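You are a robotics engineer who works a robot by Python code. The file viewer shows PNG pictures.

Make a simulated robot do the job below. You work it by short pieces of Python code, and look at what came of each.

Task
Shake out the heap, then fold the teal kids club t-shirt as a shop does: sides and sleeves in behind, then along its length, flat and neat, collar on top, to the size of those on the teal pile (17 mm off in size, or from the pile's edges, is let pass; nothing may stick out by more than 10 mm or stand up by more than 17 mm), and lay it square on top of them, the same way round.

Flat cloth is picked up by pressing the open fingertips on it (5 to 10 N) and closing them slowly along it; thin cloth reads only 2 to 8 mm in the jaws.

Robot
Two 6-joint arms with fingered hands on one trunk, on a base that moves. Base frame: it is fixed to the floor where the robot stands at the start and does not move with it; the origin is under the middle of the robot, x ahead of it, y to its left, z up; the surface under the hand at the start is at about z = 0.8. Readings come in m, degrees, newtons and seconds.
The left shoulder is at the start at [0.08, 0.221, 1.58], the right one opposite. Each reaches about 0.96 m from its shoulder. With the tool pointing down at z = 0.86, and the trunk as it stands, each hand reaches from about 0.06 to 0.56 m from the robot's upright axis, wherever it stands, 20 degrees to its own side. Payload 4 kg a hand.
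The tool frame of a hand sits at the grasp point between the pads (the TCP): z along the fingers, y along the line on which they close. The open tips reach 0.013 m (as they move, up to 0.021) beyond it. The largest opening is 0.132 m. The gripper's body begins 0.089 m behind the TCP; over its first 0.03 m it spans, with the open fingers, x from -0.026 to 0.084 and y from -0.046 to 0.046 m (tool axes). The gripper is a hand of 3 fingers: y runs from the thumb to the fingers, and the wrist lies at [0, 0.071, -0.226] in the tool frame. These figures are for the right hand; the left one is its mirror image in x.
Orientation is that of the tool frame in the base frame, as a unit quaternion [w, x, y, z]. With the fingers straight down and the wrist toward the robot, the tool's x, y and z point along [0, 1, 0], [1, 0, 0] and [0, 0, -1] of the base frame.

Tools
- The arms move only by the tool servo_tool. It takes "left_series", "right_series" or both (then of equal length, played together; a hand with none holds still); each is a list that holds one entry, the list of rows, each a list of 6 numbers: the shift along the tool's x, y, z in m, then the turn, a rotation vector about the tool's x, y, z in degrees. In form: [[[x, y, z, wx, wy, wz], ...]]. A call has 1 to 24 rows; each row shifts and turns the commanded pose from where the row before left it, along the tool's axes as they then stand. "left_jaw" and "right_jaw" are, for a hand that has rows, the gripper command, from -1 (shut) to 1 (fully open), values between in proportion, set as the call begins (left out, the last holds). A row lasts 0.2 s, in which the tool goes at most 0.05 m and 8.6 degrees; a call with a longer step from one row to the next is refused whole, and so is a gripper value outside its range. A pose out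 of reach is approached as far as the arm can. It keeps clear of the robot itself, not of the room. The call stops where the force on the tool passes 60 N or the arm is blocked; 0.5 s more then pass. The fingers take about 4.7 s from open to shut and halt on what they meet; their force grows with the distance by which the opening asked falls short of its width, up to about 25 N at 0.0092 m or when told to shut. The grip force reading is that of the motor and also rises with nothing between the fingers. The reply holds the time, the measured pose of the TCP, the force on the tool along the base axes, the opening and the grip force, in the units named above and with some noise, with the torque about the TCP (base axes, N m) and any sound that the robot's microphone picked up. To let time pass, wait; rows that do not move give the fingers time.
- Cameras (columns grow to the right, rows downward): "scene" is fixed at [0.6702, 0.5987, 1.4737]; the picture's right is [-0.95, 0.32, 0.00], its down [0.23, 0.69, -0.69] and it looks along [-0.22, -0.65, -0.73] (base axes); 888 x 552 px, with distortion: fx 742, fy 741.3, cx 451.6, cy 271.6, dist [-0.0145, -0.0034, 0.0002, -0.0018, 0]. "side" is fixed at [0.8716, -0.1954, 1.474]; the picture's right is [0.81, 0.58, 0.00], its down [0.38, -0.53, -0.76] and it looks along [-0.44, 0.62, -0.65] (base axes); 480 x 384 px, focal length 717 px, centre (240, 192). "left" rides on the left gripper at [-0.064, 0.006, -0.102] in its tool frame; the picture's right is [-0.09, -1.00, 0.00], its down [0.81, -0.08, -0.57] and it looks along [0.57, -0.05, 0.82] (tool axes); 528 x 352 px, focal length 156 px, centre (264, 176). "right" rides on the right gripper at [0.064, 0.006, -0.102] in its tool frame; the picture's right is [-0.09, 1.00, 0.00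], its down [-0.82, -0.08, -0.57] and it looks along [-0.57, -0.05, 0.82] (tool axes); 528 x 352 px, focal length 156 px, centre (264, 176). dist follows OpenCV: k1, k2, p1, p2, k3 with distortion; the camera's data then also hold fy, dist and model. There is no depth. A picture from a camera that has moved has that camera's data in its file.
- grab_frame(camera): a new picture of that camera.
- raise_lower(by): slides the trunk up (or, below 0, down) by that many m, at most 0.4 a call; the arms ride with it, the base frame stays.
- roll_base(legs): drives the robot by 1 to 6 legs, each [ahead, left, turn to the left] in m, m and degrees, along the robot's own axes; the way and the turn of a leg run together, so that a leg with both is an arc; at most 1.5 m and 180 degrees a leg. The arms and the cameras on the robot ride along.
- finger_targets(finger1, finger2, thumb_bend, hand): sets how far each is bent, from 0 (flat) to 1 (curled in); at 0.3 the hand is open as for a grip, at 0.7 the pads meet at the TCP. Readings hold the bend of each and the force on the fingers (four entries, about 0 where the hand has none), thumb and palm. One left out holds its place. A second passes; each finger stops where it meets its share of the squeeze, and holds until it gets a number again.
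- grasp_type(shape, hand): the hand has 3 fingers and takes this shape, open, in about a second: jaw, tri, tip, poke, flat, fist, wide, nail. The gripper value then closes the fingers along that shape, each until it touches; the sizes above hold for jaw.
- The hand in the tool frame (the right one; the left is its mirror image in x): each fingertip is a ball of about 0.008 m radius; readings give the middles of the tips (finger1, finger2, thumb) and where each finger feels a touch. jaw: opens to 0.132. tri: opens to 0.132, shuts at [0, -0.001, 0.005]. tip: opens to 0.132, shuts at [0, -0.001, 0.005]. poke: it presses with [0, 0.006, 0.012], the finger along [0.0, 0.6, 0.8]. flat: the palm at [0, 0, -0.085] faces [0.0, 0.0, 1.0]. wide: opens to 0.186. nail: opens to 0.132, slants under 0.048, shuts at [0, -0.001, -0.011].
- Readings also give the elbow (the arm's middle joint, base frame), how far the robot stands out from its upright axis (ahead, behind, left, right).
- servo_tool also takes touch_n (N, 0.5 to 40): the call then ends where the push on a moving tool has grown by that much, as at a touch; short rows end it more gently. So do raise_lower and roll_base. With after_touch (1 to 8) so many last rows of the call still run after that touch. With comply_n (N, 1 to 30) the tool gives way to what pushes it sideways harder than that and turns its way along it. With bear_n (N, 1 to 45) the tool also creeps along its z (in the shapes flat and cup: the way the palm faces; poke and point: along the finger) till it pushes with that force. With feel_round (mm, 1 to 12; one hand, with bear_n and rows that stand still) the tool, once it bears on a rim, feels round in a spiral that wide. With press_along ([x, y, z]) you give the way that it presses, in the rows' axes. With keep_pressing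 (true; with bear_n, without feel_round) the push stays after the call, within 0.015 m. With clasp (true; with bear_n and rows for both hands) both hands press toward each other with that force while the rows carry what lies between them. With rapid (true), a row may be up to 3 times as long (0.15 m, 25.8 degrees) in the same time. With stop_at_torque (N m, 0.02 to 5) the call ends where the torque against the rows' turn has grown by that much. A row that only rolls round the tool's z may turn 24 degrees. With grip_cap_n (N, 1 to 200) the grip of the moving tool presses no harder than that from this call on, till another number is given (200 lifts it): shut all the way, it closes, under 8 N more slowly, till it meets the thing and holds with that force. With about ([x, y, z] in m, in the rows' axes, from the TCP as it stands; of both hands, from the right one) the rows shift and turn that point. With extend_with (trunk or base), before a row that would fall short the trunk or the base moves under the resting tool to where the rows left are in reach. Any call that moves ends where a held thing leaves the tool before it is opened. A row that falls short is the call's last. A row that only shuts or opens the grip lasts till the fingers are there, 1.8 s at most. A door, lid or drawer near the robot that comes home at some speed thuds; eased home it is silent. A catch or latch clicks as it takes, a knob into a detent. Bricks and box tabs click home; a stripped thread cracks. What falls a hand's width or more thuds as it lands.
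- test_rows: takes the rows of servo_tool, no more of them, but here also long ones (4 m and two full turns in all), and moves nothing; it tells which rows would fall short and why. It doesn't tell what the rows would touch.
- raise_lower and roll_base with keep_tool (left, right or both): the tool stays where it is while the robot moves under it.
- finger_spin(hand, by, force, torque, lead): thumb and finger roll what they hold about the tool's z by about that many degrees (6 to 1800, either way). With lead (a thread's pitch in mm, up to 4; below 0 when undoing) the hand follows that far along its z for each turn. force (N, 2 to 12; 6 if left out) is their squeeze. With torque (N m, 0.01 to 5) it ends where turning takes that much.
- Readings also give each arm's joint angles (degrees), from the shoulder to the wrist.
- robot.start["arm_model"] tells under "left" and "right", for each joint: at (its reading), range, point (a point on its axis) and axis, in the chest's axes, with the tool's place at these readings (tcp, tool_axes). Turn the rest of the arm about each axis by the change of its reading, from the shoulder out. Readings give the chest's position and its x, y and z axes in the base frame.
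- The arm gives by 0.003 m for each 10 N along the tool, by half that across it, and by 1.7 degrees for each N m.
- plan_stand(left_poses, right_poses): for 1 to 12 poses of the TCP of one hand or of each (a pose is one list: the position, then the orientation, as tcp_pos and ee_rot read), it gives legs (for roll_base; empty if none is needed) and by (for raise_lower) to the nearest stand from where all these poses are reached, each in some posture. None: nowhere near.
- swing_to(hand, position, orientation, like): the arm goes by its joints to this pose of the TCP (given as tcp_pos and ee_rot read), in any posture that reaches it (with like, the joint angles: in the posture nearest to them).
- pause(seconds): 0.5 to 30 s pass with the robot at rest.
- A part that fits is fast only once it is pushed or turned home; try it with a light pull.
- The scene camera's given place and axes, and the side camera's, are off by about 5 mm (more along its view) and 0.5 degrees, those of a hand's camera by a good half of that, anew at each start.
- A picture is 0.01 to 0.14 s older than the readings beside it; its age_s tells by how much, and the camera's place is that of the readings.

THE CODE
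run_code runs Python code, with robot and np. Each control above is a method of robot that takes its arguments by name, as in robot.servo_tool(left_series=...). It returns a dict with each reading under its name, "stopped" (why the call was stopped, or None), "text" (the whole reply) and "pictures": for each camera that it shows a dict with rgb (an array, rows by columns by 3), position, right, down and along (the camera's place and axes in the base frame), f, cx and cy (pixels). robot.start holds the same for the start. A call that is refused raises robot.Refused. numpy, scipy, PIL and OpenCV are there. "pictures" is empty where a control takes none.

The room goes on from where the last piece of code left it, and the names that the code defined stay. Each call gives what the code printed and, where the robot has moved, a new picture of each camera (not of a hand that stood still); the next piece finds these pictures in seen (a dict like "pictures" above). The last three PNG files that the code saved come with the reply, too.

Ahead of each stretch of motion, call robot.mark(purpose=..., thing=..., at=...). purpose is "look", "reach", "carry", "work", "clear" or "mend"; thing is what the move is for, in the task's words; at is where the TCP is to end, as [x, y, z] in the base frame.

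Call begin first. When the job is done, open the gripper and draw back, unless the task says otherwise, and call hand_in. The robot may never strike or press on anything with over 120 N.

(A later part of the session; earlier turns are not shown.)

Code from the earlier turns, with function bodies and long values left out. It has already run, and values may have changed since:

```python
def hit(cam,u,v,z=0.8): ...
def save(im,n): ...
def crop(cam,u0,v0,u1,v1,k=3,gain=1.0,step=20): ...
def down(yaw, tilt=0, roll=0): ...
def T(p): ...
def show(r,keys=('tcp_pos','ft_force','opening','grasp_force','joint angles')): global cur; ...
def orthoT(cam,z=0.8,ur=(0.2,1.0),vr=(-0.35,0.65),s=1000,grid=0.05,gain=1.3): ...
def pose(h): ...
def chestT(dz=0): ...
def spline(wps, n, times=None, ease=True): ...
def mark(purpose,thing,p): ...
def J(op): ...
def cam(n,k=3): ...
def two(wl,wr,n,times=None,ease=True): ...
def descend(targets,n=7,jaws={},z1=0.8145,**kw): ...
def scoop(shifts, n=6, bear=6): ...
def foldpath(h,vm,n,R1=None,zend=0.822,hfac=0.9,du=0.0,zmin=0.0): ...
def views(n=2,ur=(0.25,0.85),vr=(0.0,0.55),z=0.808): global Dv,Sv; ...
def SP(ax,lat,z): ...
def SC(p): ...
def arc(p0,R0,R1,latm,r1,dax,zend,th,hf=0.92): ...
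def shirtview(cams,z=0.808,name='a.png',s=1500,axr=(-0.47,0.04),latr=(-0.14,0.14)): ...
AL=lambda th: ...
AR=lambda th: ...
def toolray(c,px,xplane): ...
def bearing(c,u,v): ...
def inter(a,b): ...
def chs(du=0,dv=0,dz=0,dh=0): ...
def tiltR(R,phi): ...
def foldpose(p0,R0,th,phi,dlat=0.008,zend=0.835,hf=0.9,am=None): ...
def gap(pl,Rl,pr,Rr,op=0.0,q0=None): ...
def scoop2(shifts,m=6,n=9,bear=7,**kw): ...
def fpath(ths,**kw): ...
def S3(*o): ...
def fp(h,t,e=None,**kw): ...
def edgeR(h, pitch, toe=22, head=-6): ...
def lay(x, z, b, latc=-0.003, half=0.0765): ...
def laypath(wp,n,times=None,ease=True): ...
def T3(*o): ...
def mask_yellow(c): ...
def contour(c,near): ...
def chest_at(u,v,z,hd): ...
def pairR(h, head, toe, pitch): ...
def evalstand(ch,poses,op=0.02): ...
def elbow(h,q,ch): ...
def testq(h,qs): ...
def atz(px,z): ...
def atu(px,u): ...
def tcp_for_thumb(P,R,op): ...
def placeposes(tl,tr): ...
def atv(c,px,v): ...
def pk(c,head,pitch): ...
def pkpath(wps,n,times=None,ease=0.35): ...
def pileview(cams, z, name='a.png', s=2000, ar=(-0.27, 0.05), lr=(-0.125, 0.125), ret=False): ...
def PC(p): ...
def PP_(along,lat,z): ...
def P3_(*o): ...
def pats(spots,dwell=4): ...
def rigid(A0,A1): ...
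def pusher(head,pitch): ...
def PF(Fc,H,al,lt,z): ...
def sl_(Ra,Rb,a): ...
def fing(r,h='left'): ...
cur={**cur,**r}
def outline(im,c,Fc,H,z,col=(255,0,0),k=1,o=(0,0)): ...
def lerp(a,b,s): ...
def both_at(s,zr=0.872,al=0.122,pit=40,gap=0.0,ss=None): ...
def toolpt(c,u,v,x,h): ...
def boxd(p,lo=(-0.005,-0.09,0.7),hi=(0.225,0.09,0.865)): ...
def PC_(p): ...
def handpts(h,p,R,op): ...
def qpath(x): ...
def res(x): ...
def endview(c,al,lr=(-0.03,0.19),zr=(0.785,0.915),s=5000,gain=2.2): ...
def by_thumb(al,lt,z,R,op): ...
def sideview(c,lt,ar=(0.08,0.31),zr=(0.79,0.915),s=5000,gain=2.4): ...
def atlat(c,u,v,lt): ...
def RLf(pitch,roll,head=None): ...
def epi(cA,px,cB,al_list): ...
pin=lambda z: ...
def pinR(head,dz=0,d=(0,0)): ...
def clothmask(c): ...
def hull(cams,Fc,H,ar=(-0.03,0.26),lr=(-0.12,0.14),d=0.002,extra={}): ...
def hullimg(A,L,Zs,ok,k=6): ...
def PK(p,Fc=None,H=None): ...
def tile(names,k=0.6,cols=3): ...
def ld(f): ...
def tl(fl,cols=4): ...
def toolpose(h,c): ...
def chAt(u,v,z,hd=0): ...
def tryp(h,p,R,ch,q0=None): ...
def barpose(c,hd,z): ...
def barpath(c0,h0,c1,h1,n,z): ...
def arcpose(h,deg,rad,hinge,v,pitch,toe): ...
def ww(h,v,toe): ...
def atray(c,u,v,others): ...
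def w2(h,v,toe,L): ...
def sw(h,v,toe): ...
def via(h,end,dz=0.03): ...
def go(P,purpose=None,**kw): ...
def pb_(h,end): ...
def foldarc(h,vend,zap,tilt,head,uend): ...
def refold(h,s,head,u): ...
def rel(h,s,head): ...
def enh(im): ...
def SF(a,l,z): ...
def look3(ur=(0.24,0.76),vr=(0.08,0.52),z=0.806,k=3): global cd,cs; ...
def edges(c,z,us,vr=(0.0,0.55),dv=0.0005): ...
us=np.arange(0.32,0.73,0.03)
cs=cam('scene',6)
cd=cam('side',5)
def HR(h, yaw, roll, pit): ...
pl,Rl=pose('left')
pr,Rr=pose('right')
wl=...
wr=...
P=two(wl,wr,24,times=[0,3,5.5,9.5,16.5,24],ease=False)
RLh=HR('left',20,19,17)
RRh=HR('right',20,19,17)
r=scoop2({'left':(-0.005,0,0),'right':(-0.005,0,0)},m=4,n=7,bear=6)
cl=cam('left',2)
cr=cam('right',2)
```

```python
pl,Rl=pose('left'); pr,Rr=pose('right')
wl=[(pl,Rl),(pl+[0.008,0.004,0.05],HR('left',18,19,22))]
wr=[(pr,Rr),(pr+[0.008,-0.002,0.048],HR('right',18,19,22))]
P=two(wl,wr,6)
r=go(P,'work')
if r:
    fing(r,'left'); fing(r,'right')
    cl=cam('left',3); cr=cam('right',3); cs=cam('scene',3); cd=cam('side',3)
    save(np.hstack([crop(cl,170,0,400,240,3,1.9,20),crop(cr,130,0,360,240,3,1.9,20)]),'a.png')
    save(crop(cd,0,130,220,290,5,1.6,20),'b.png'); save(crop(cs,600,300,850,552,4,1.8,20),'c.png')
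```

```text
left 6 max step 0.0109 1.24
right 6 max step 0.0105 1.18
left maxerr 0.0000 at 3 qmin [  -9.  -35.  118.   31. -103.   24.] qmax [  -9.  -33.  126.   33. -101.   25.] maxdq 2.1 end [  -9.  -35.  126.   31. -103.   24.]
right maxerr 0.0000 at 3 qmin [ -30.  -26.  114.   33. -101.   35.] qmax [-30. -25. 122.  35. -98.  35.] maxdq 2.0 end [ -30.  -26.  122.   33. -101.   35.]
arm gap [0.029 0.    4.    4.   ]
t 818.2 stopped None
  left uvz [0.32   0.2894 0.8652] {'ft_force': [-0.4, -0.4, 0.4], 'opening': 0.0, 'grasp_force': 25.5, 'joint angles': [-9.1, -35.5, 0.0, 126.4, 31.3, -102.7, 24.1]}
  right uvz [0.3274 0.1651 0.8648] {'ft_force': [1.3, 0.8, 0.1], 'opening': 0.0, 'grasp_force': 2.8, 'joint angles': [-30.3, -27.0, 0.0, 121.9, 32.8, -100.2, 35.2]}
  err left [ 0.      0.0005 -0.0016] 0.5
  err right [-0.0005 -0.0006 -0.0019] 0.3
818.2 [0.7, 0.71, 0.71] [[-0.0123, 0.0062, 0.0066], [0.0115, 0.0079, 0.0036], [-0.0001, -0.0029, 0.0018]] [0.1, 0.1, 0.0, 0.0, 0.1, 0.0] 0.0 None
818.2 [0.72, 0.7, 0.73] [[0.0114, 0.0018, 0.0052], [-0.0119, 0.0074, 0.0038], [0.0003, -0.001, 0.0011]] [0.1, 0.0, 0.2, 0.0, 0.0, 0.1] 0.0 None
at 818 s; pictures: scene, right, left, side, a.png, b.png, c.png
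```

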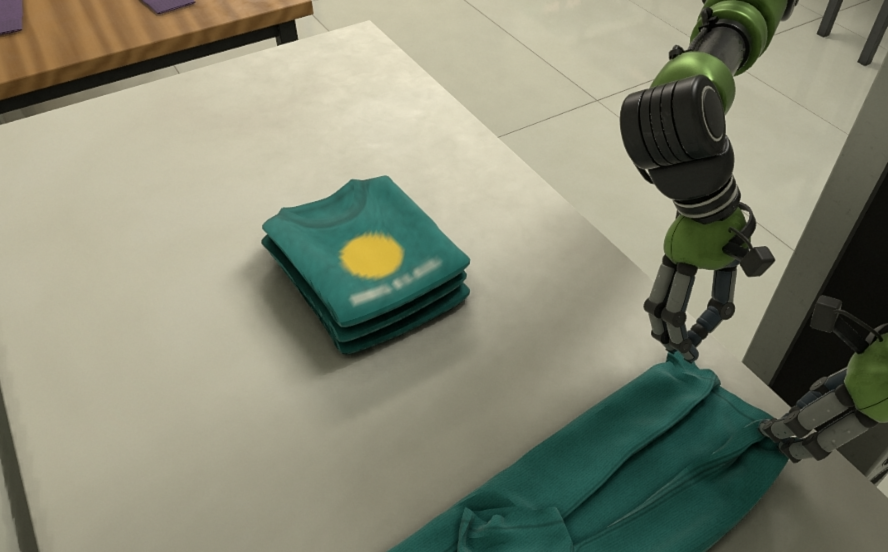

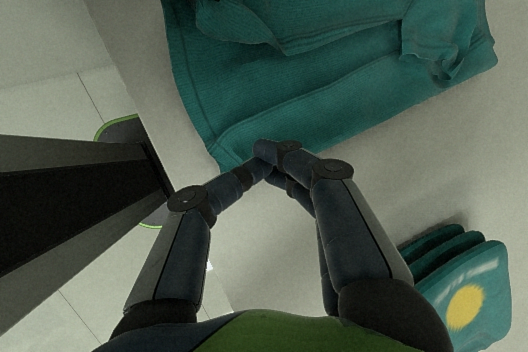

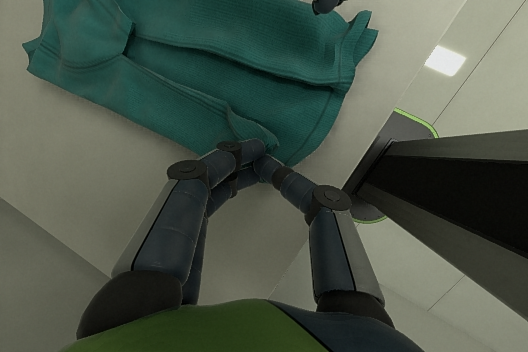

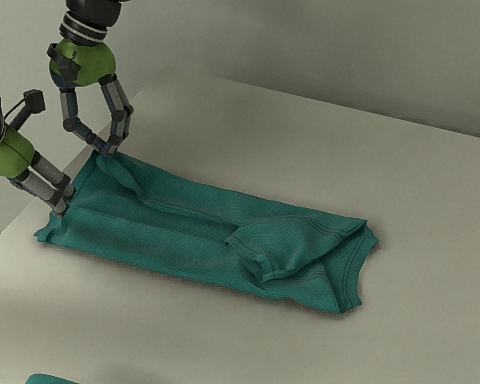

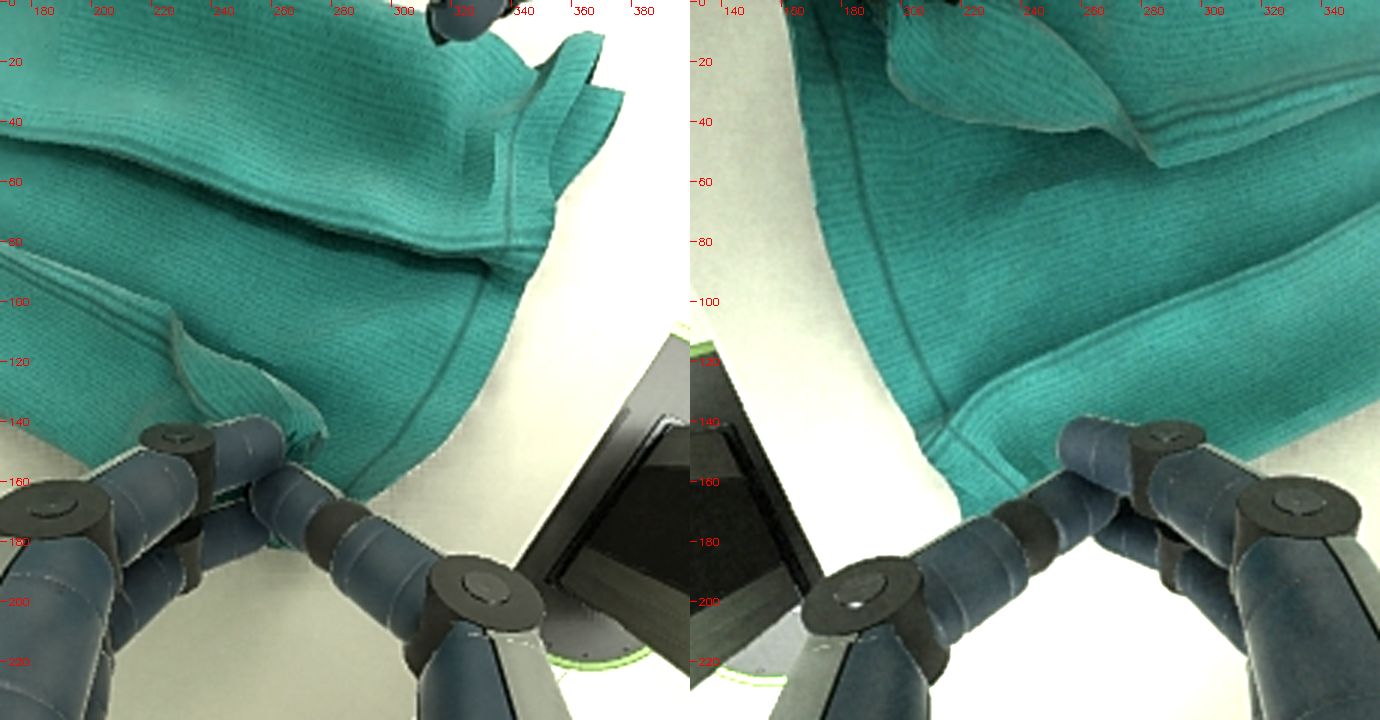

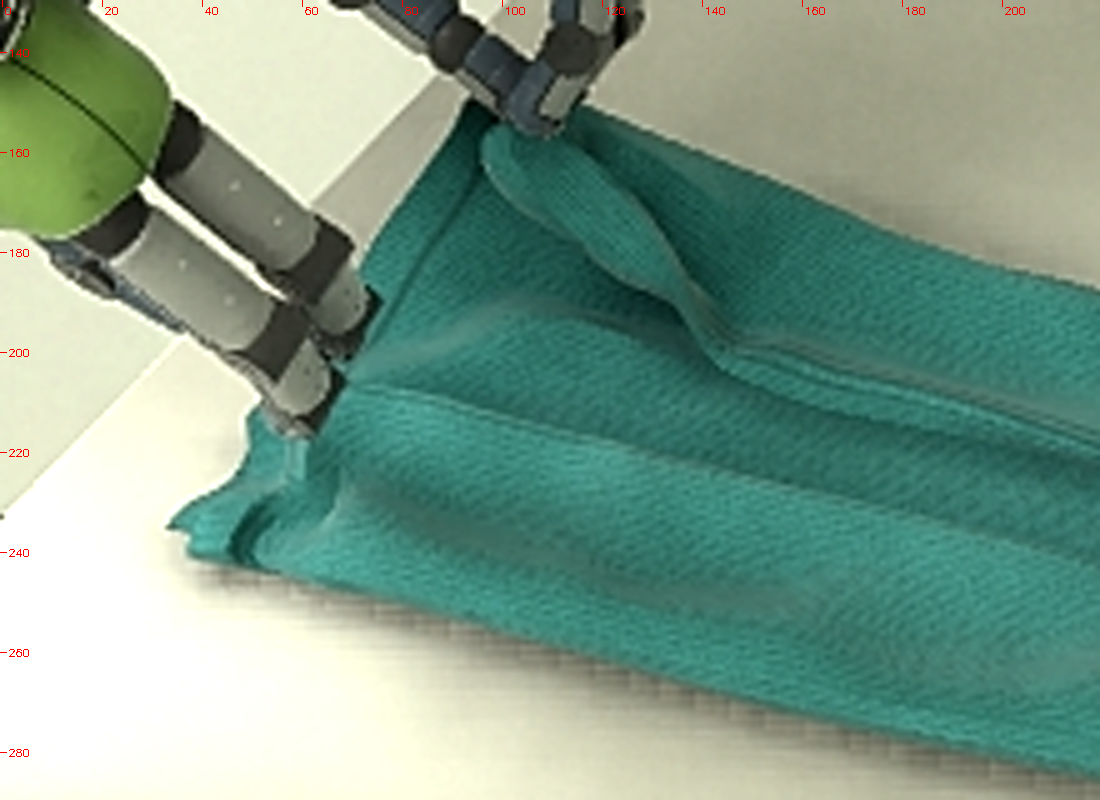

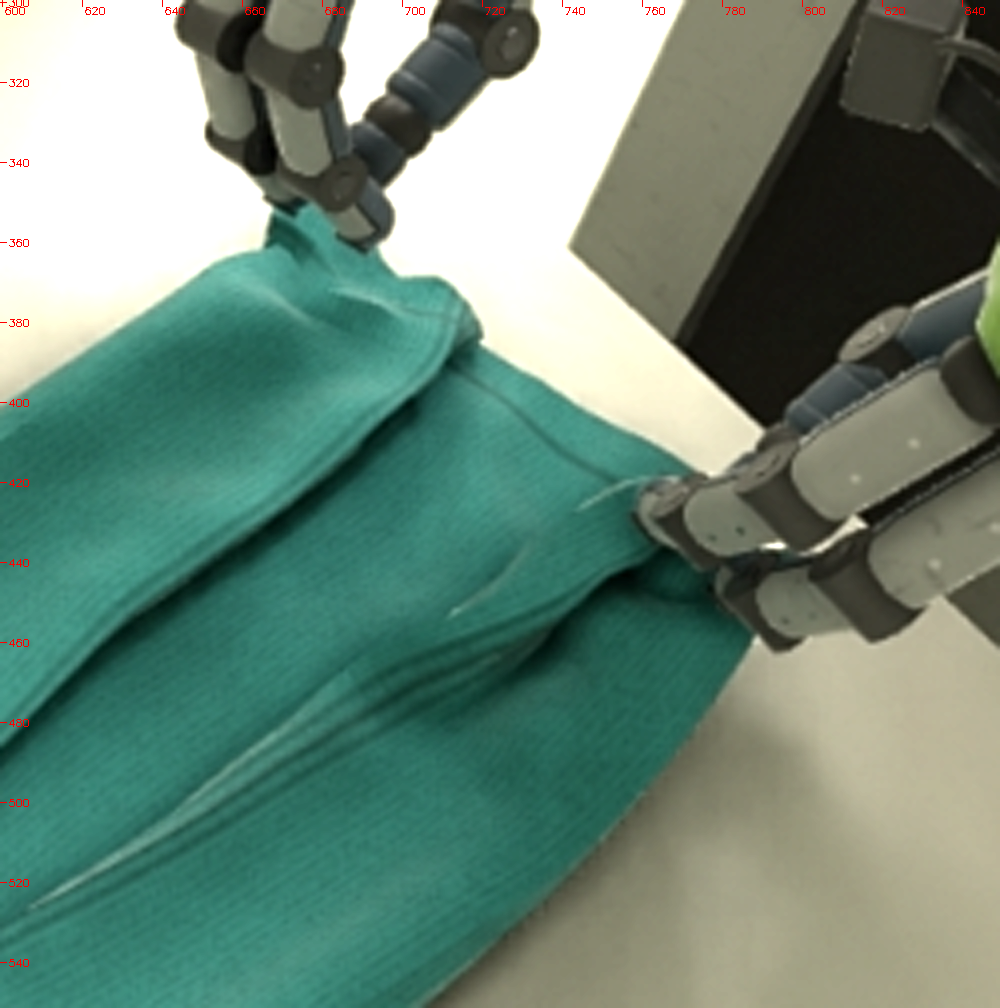

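```python
cl=cam('left',6); cr=cam('right',6); cs=cam('scene',4); cd=cam('side',5)
save(np.hstack([enh(crop(cl,290,0,400,130,6,1.7,10)),enh(crop(cr,150,70,260,200,6,1.7,10))]),'a.png')
print('low corner',T3((cd,33,235),(cl,377,31)),'up corner',T3((cd,37,241),(cl,370,12)))
print('seam end',T3((cs,720,382),(cl,346,93),(cr,209,151)))
print('seam stitch',T3((cs,712,389),(cl,333,88),(cr,215,141)))
print('mid hem',T3((cl,316,150),(cr,172,68)))
```

```text
low corner (array([0.291 , 0.1441, 0.8072]), [0.0, 0.0]) up corner (array([0.3043, 0.1351, 0.8095]), [0.0, 0.0])
seam end (array([0.2868, 0.1931, 0.8011]), [3.9, 2.7, 5.4])
seam stitch (array([0.2998, 0.1973, 0.8039]), [1.2, 0.8, 0.9])
mid hem (array([0.2882, 0.2584, 0.8284]), [1.7, 2.1])
at 818 s; pictures: a.png
```

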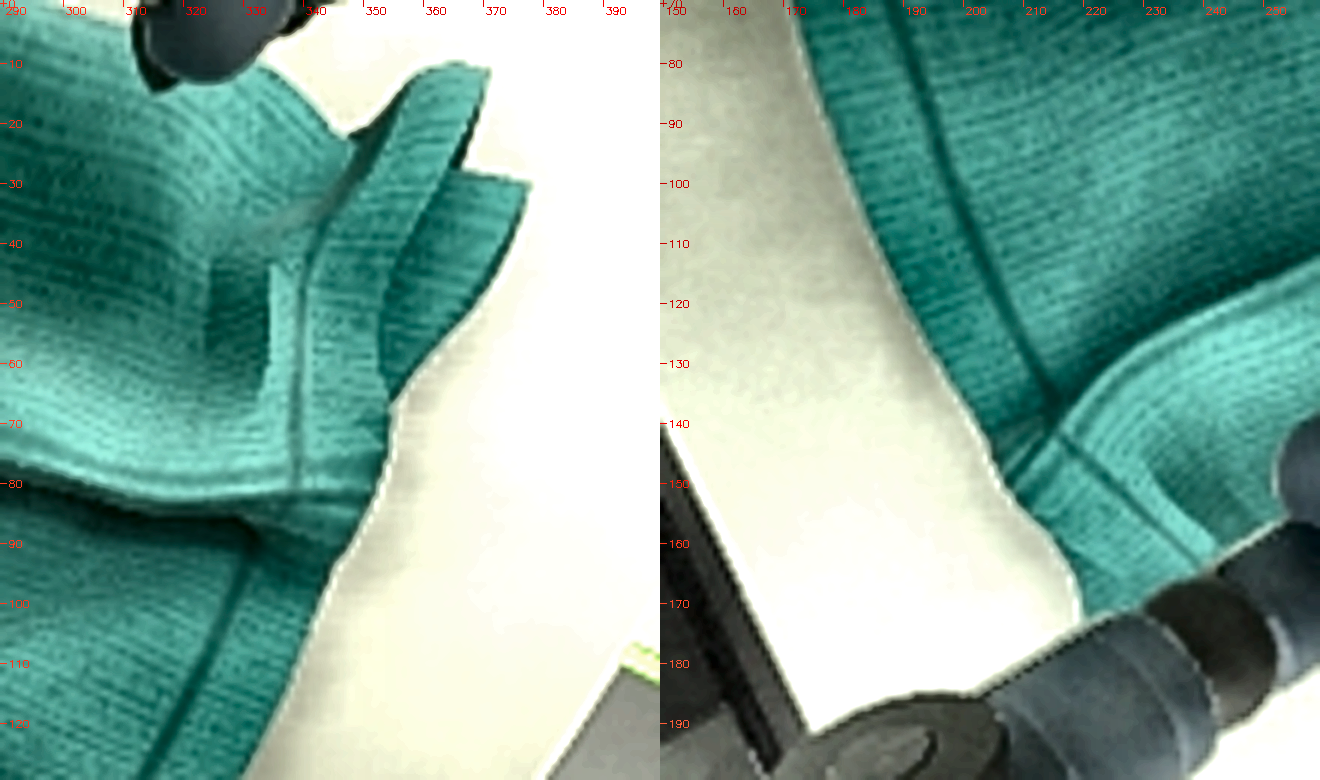

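```python
pl,Rl=pose('left'); pr,Rr=pose('right')
RRd=HR('right',20,14,20)
tz=min((RRd@np.array(t))[2] for t in cur['right_fingertips']); print(tz)
zt=0.7995+0.0052+0.008-tz
wl=[(pl,Rl),(np.array([0.311,0.2905,0.832]),HR('left',20,19,19)),(np.array([0.310,0.2905,0.821]),HR('left',20,19,18))]
wr=[(pr,Rr),(np.array([0.345,0.168,zt+0.018]),RRd),(np.array([0.347,0.168,zt]),RRd)]
P=two(wl,wr,8,times=[0,2,3.5])
r=go(P,'mend'); print(zt)
```

```text
-0.005595957340954554
left 8 max step 0.0089 1.05
right 8 max step 0.0087 1.74
left maxerr 0.0000 at 6 qmin [  -8.  -35.  118.   31. -103.   22.] qmax [  -7.  -33.  125.   32. -101.   24.] maxdq 1.6 end [  -7.  -33.  118.   32. -101.   22.]
right maxerr 0.0000 at 6 qmin [ -32.  -26.  111.   31. -101.   36.] qmax [-30. -21. 120.  33. -97.  40.] maxdq 1.7 end [-31. -21. 111.  31. -97.  39.]
arm gap [0.031 4.    4.    4.   ]
t 820.5 stopped None
  left uvz [0.3105 0.29   0.8212] {'ft_force': [-0.1, -0.3, 1.2], 'opening': 0.0, 'grasp_force': 25.5, 'joint angles': [-7.5, -34.1, 0.0, 118.2, 32.4, -99.9, 22.2]}
  right uvz [0.3466 0.1678 0.8205] {'ft_force': [1.7, -1.7, 8.0], 'opening': 0.0, 'grasp_force': 9.0, 'joint angles': [-31.8, -22.2, 0.0, 112.4, 30.6, -96.8, 39.3]}
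  err left [ 0.0005 -0.0005  0.0002] 0.5
  err right [-0.0004 -0.0002  0.0022] 0.2
0.8182959573409545
at 820 s; pictures: scene, right, left, side
```

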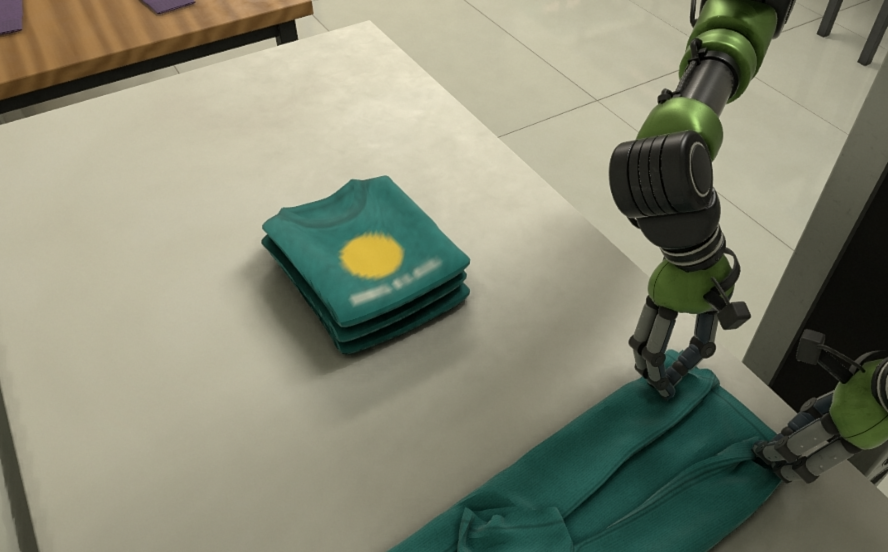

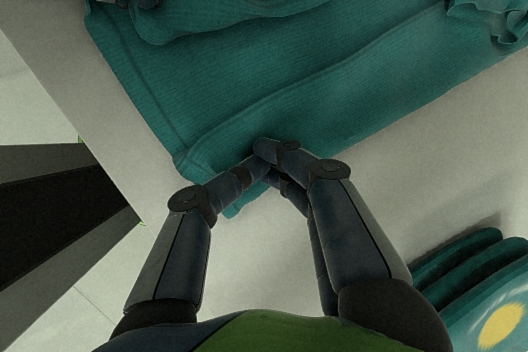

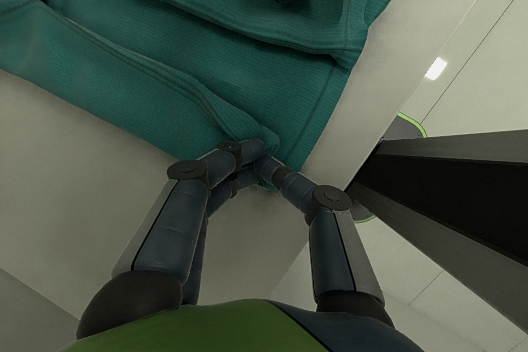

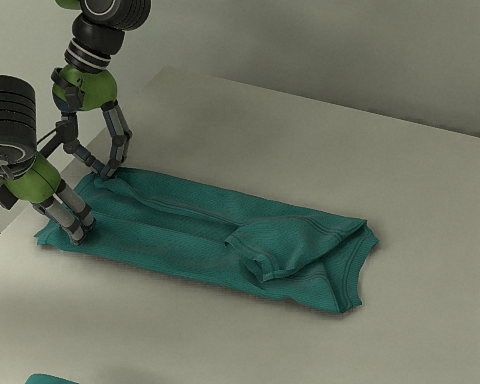

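```python
cs=cam('scene',2); cd=cam('side',2); cr=cam('right',2)
print([T(hit(cr,*p,0.804)).round(4) for p in [(86,25),(130,92),(172,165)]], T(hit(cd,33,236,0.807)).round(4))
mark('mend','teal kids club t-shirt',[0.267,0.168,0.82])
r=robot.roll_base(legs=[[-0.079,-0.003,0]]); show(r); print(r['robot x, y, heading'],chestT()[0])
cs=cam('scene',3); cd=cam('side',3); cr=cam('right',3); cl=cam('left',3)
save(np.hstack([crop(cl,170,0,400,240,3,1.9,20),crop(cr,60,0,290,240,3,1.9,20)]),'a.png')
save(np.hstack([orthoT(cs,0.804,(0.16,0.68),(0.08,0.42),1700),orthoT(cd,0.804,(0.16,0.68),(0.08,0.42),1700)]),'c.png')
```

```text
[array([0.2828, 0.2831, 0.804 ]), array([0.2853, 0.2445, 0.804 ]), array([0.2851, 0.1911, 0.804 ])] [0.292  0.1427 0.807 ]
t 822.1 stopped None
  left uvz [0.2287 0.288  0.8213] {'ft_force': [0.1, -0.4, 0.6], 'opening': 0.0, 'grasp_force': 24.8, 'joint angles': [-7.5, -34.2, 0.0, 118.3, 32.4, -99.9, 22.2]}
  right uvz [0.2664 0.1661 0.8196] {'ft_force': [2.2, 0.7, 4.5], 'opening': 0.0, 'grasp_force': 24.9, 'joint angles': [-31.7, -22.0, 0.0, 112.1, 30.6, -96.8, 39.2]}
[-0.0576, 0.1777, 11.5] [-0.01940188  0.18661462  1.4412    ]
at 823 s; pictures: scene, right, left, side, a.png, c.png
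```

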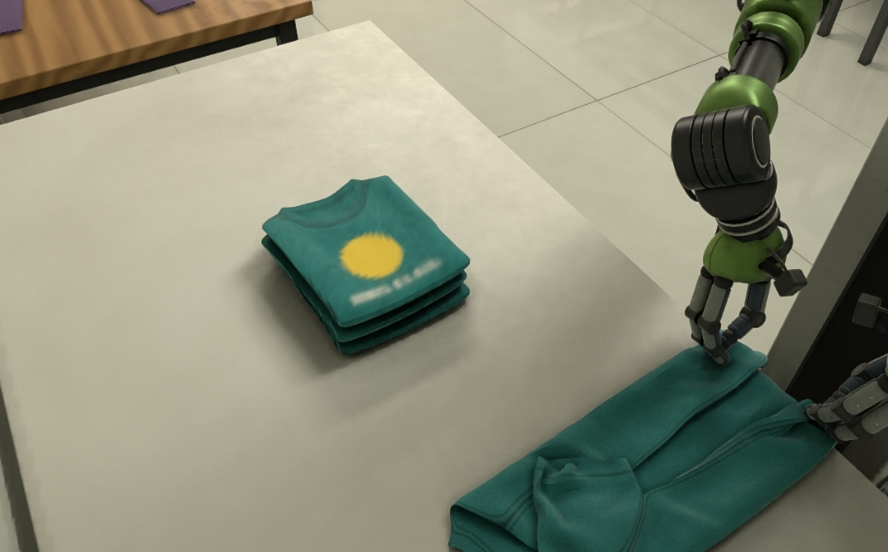

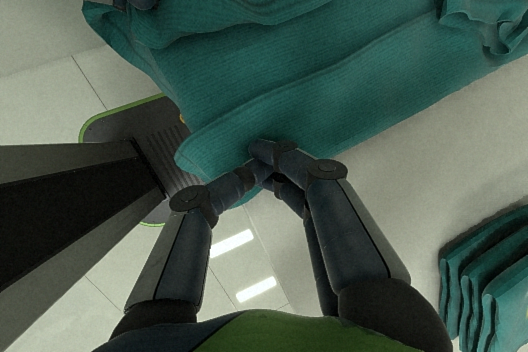

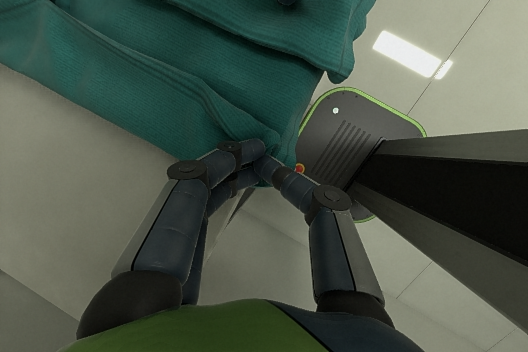

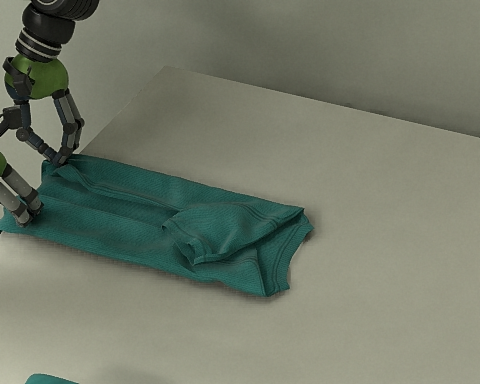

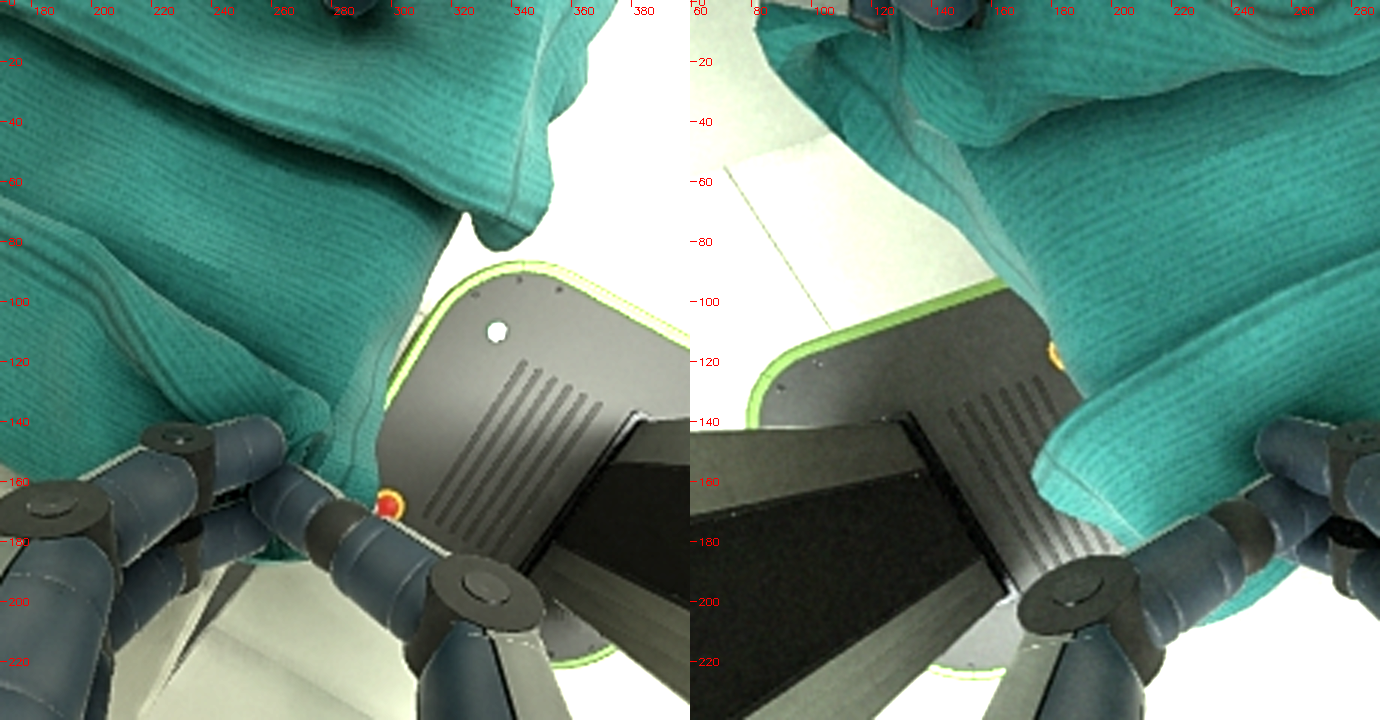

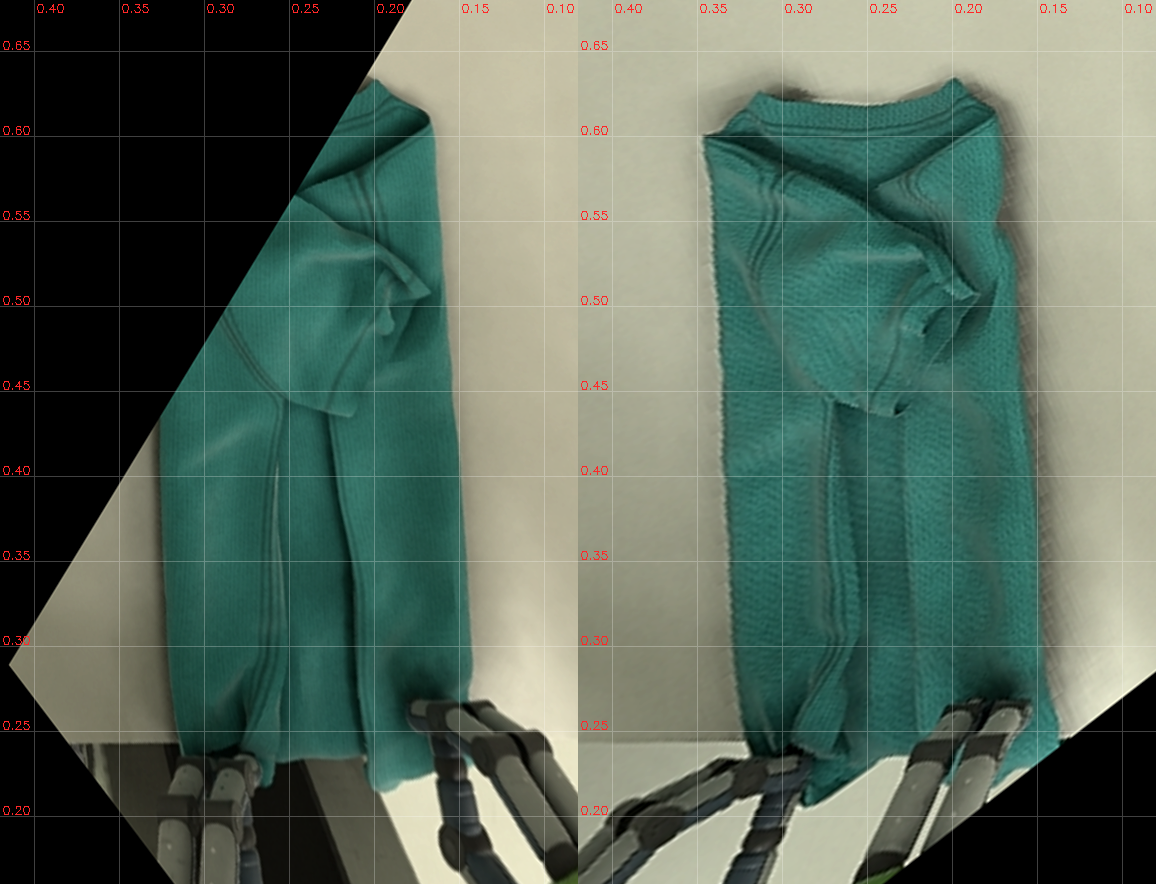

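```python
cs=cam('scene',6); cd=cam('side',6); cr=cam('right',6); cl=cam('left',6)
save(np.hstack([enh(crop(cl,270,0,400,110,5,1.6,10)),enh(crop(cr,150,110,280,220,5,1.6,10))]),'a.png')
save(np.hstack([enh(crop(cs,680,320,850,460,4,1.8,10)),enh(crop(cd,0,130,110,270,4,1.7,10))]),'b.png')
save(np.hstack([enh(crop(cl,230,100,330,200,6,1.8,10)),enh(crop(cr,70,0,190,100,6,1.6,10))]),'c.png')
```

```text
at 823 s; pictures: a.png, b.png, c.png
```

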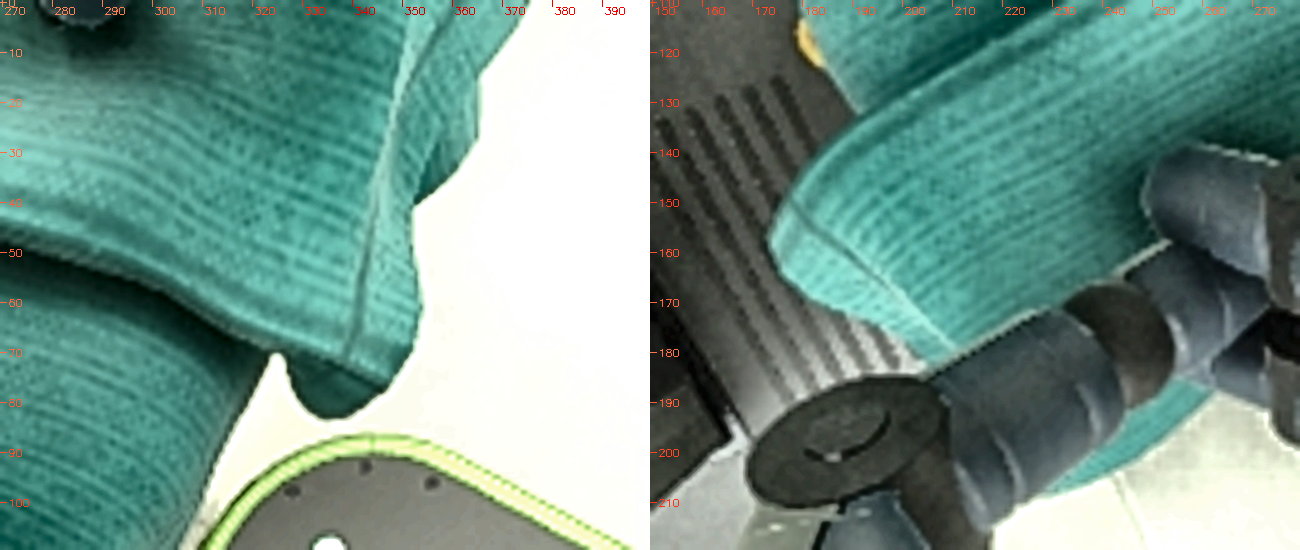

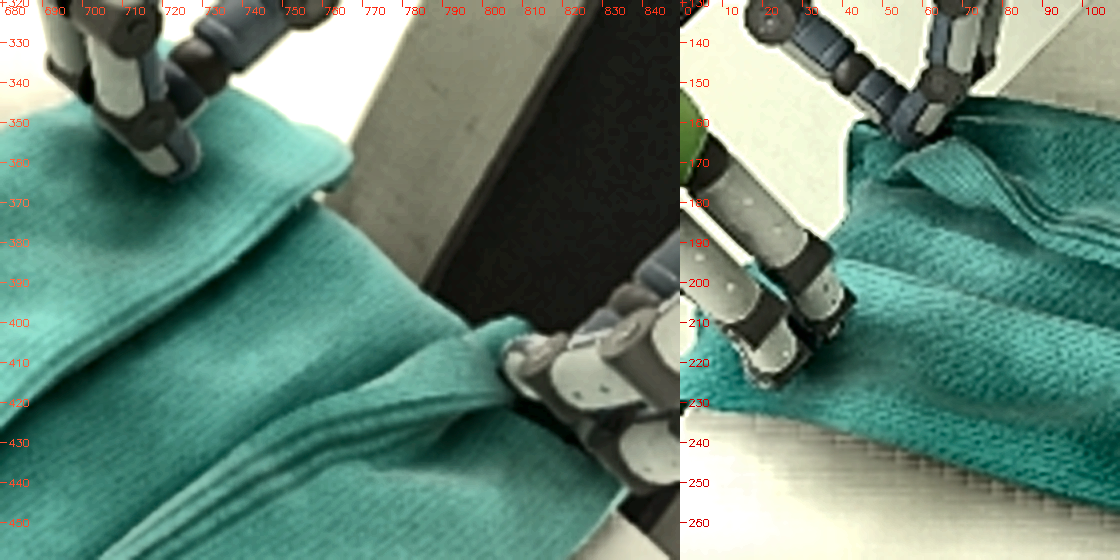

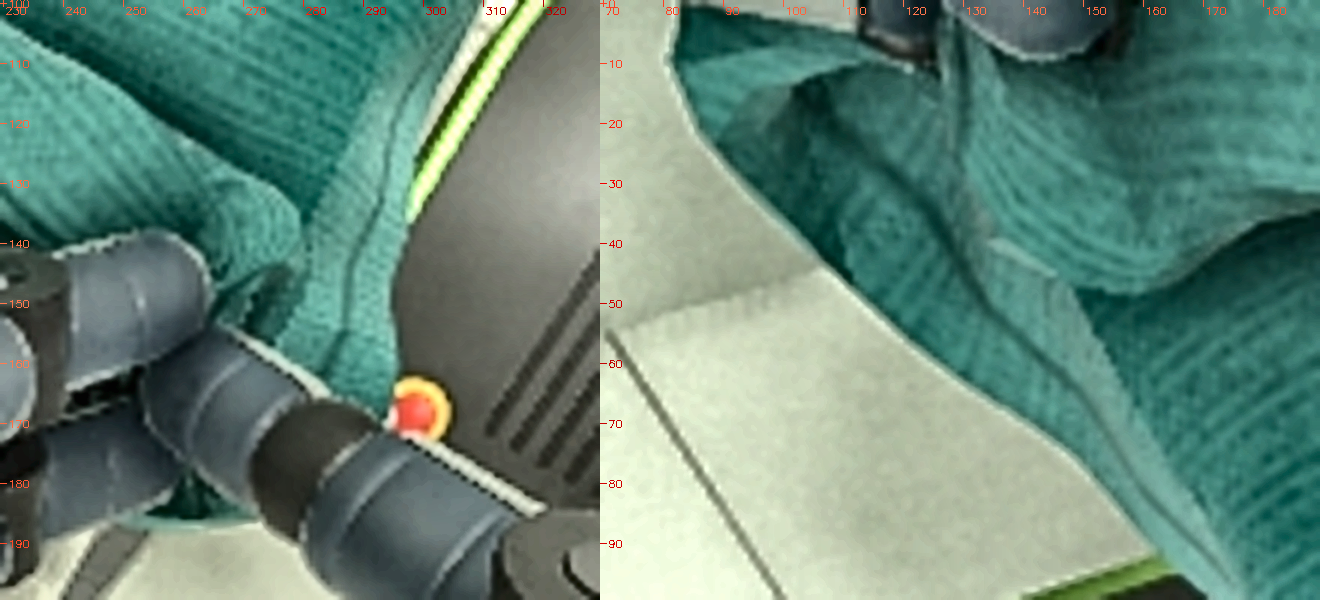

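```python
print('seam end',T3((cl,347,77),(cr,174,158),(cs,768,359)))
pl,Rl=pose('left'); pr,Rr=pose('right')
d=np.array([0.011,0.001,0])
P=two([(pl,Rl),(pl+d,Rl)],[(pr,Rr),(pr+d,Rr)],3)
r=go(P,'mend')
RRe=HR('right',12,20,42)
def tcp_for_thumb(p,R,op): return np.array(p)-R@np.array([0,-(op/2+0.009),0.004])
pr,Rr=pose('right'); e=tcp_for_thumb([0.203,0.162,0.815],RRe,0.075); print(e)
P={'right':spline([(pr,Rr),(pr+[0,0,0.025],Rr),(np.array([0.25,0.162,0.86]),HR('right',15,19,33)),(e,RRe)],15,times=[0,2,8,15],ease=False)}
r=go(P,'reach',right_jaw=J(0.075))
if r:
    fing(r,'right')
    cs=cam('scene',3); cr=cam('right',4); cl=cam('left',4)
    save(enh(crop(cr,130,20,360,240,5,1.7,10)),'a.png'); save(enh(crop(cl,250,0,440,130,6,1.6,10)),'b.png'); save(crop(cs,660,280,860,460,5,1.7,10),'c.png')
```

```text
seam end (array([0.2055, 0.195 , 0.7911]), [0.7, 1.8, 1.7])
left 3 max step 0.0047 0.0
right 3 max step 0.0047 0.0
left maxerr 0.0000 at 0 qmin [  -7.  -33.  117.   32. -102.   22.] qmax [  -6.  -32.  118.   32. -101.   22.] maxdq 1.1 end [  -6.  -32.  117.   32. -102.   22.]
right maxerr 0.0000 at 0 qmin [-31. -21. 110.  31. -98.  38.] qmax [-30. -20. 111.  31. -97.  39.] maxdq 1.1 end [-30. -20. 110.  31. -98.  38.]
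arm gap [0.032 0.    4.    4.   ]
t 823.7 stopped None
  left uvz [0.2414 0.2888 0.8206] {'ft_force': [-0.2, -0.4, 0.7], 'opening': 0.0, 'grasp_force': 24.9, 'joint angles': [-6.7, -32.6, 0.0, 117.4, 32.3, -101.0, 22.0]}
  right uvz [0.2787 0.1666 0.8197] {'ft_force': [-0.2, -0.1, 3.4], 'opening': 0.0, 'grasp_force': 25.2, 'joint angles': [-30.5, -20.5, 0.0, 111.2, 30.6, -98.0, 38.5]}
  err left [ 0.0017 -0.0002 -0.0007] 0.1
  err right [ 0.0013 -0.0005  0.0001] 0.2
[0.23722896 0.15426729 0.84577066]
right 15 max step 0.0151 2.69
right maxerr 0.0000 at 0 qmin [ -43.  -38.  113.   20. -102.   29.] qmax [-30. -20. 123.  31. -71.  40.] maxdq 3.1 end [-43. -38. 121.  20. -71.  29.]
arm gap [0.034 0.    4.    4.   ]
t 828.5 stopped None
  left uvz [0.2412 0.2885 0.8207] {'ft_force': [0.3, -0.3, 0.6], 'opening': 0.0, 'grasp_force': 25.2, 'joint angles': [-6.7, -32.6, 0.0, 117.4, 32.3, -101.0, 22.0]}
  right uvz [0.2374 0.1549 0.8454] {'ft_force': [2.2, 1.1, 0.1], 'opening': 0.0749, 'grasp_force': 0.0, 'joint angles': [-44.3, -38.1, 0.0, 121.4, 19.3, -70.2, 30.4]}
  err right [ 0.0002  0.0007 -0.0004] 0.2
828.5 [0.48, 0.47, 0.47] [[0.0116, 0.0452, 0.0061], [-0.012, 0.0451, 0.0051], [-0.001, -0.0456, 0.0046]] [0.1, 0.0, 0.1, 0.2, 0.0, 0.1] 0.0749 None
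at 829 s; pictures: scene, right, left, side, a.png, b.png, c.png
```

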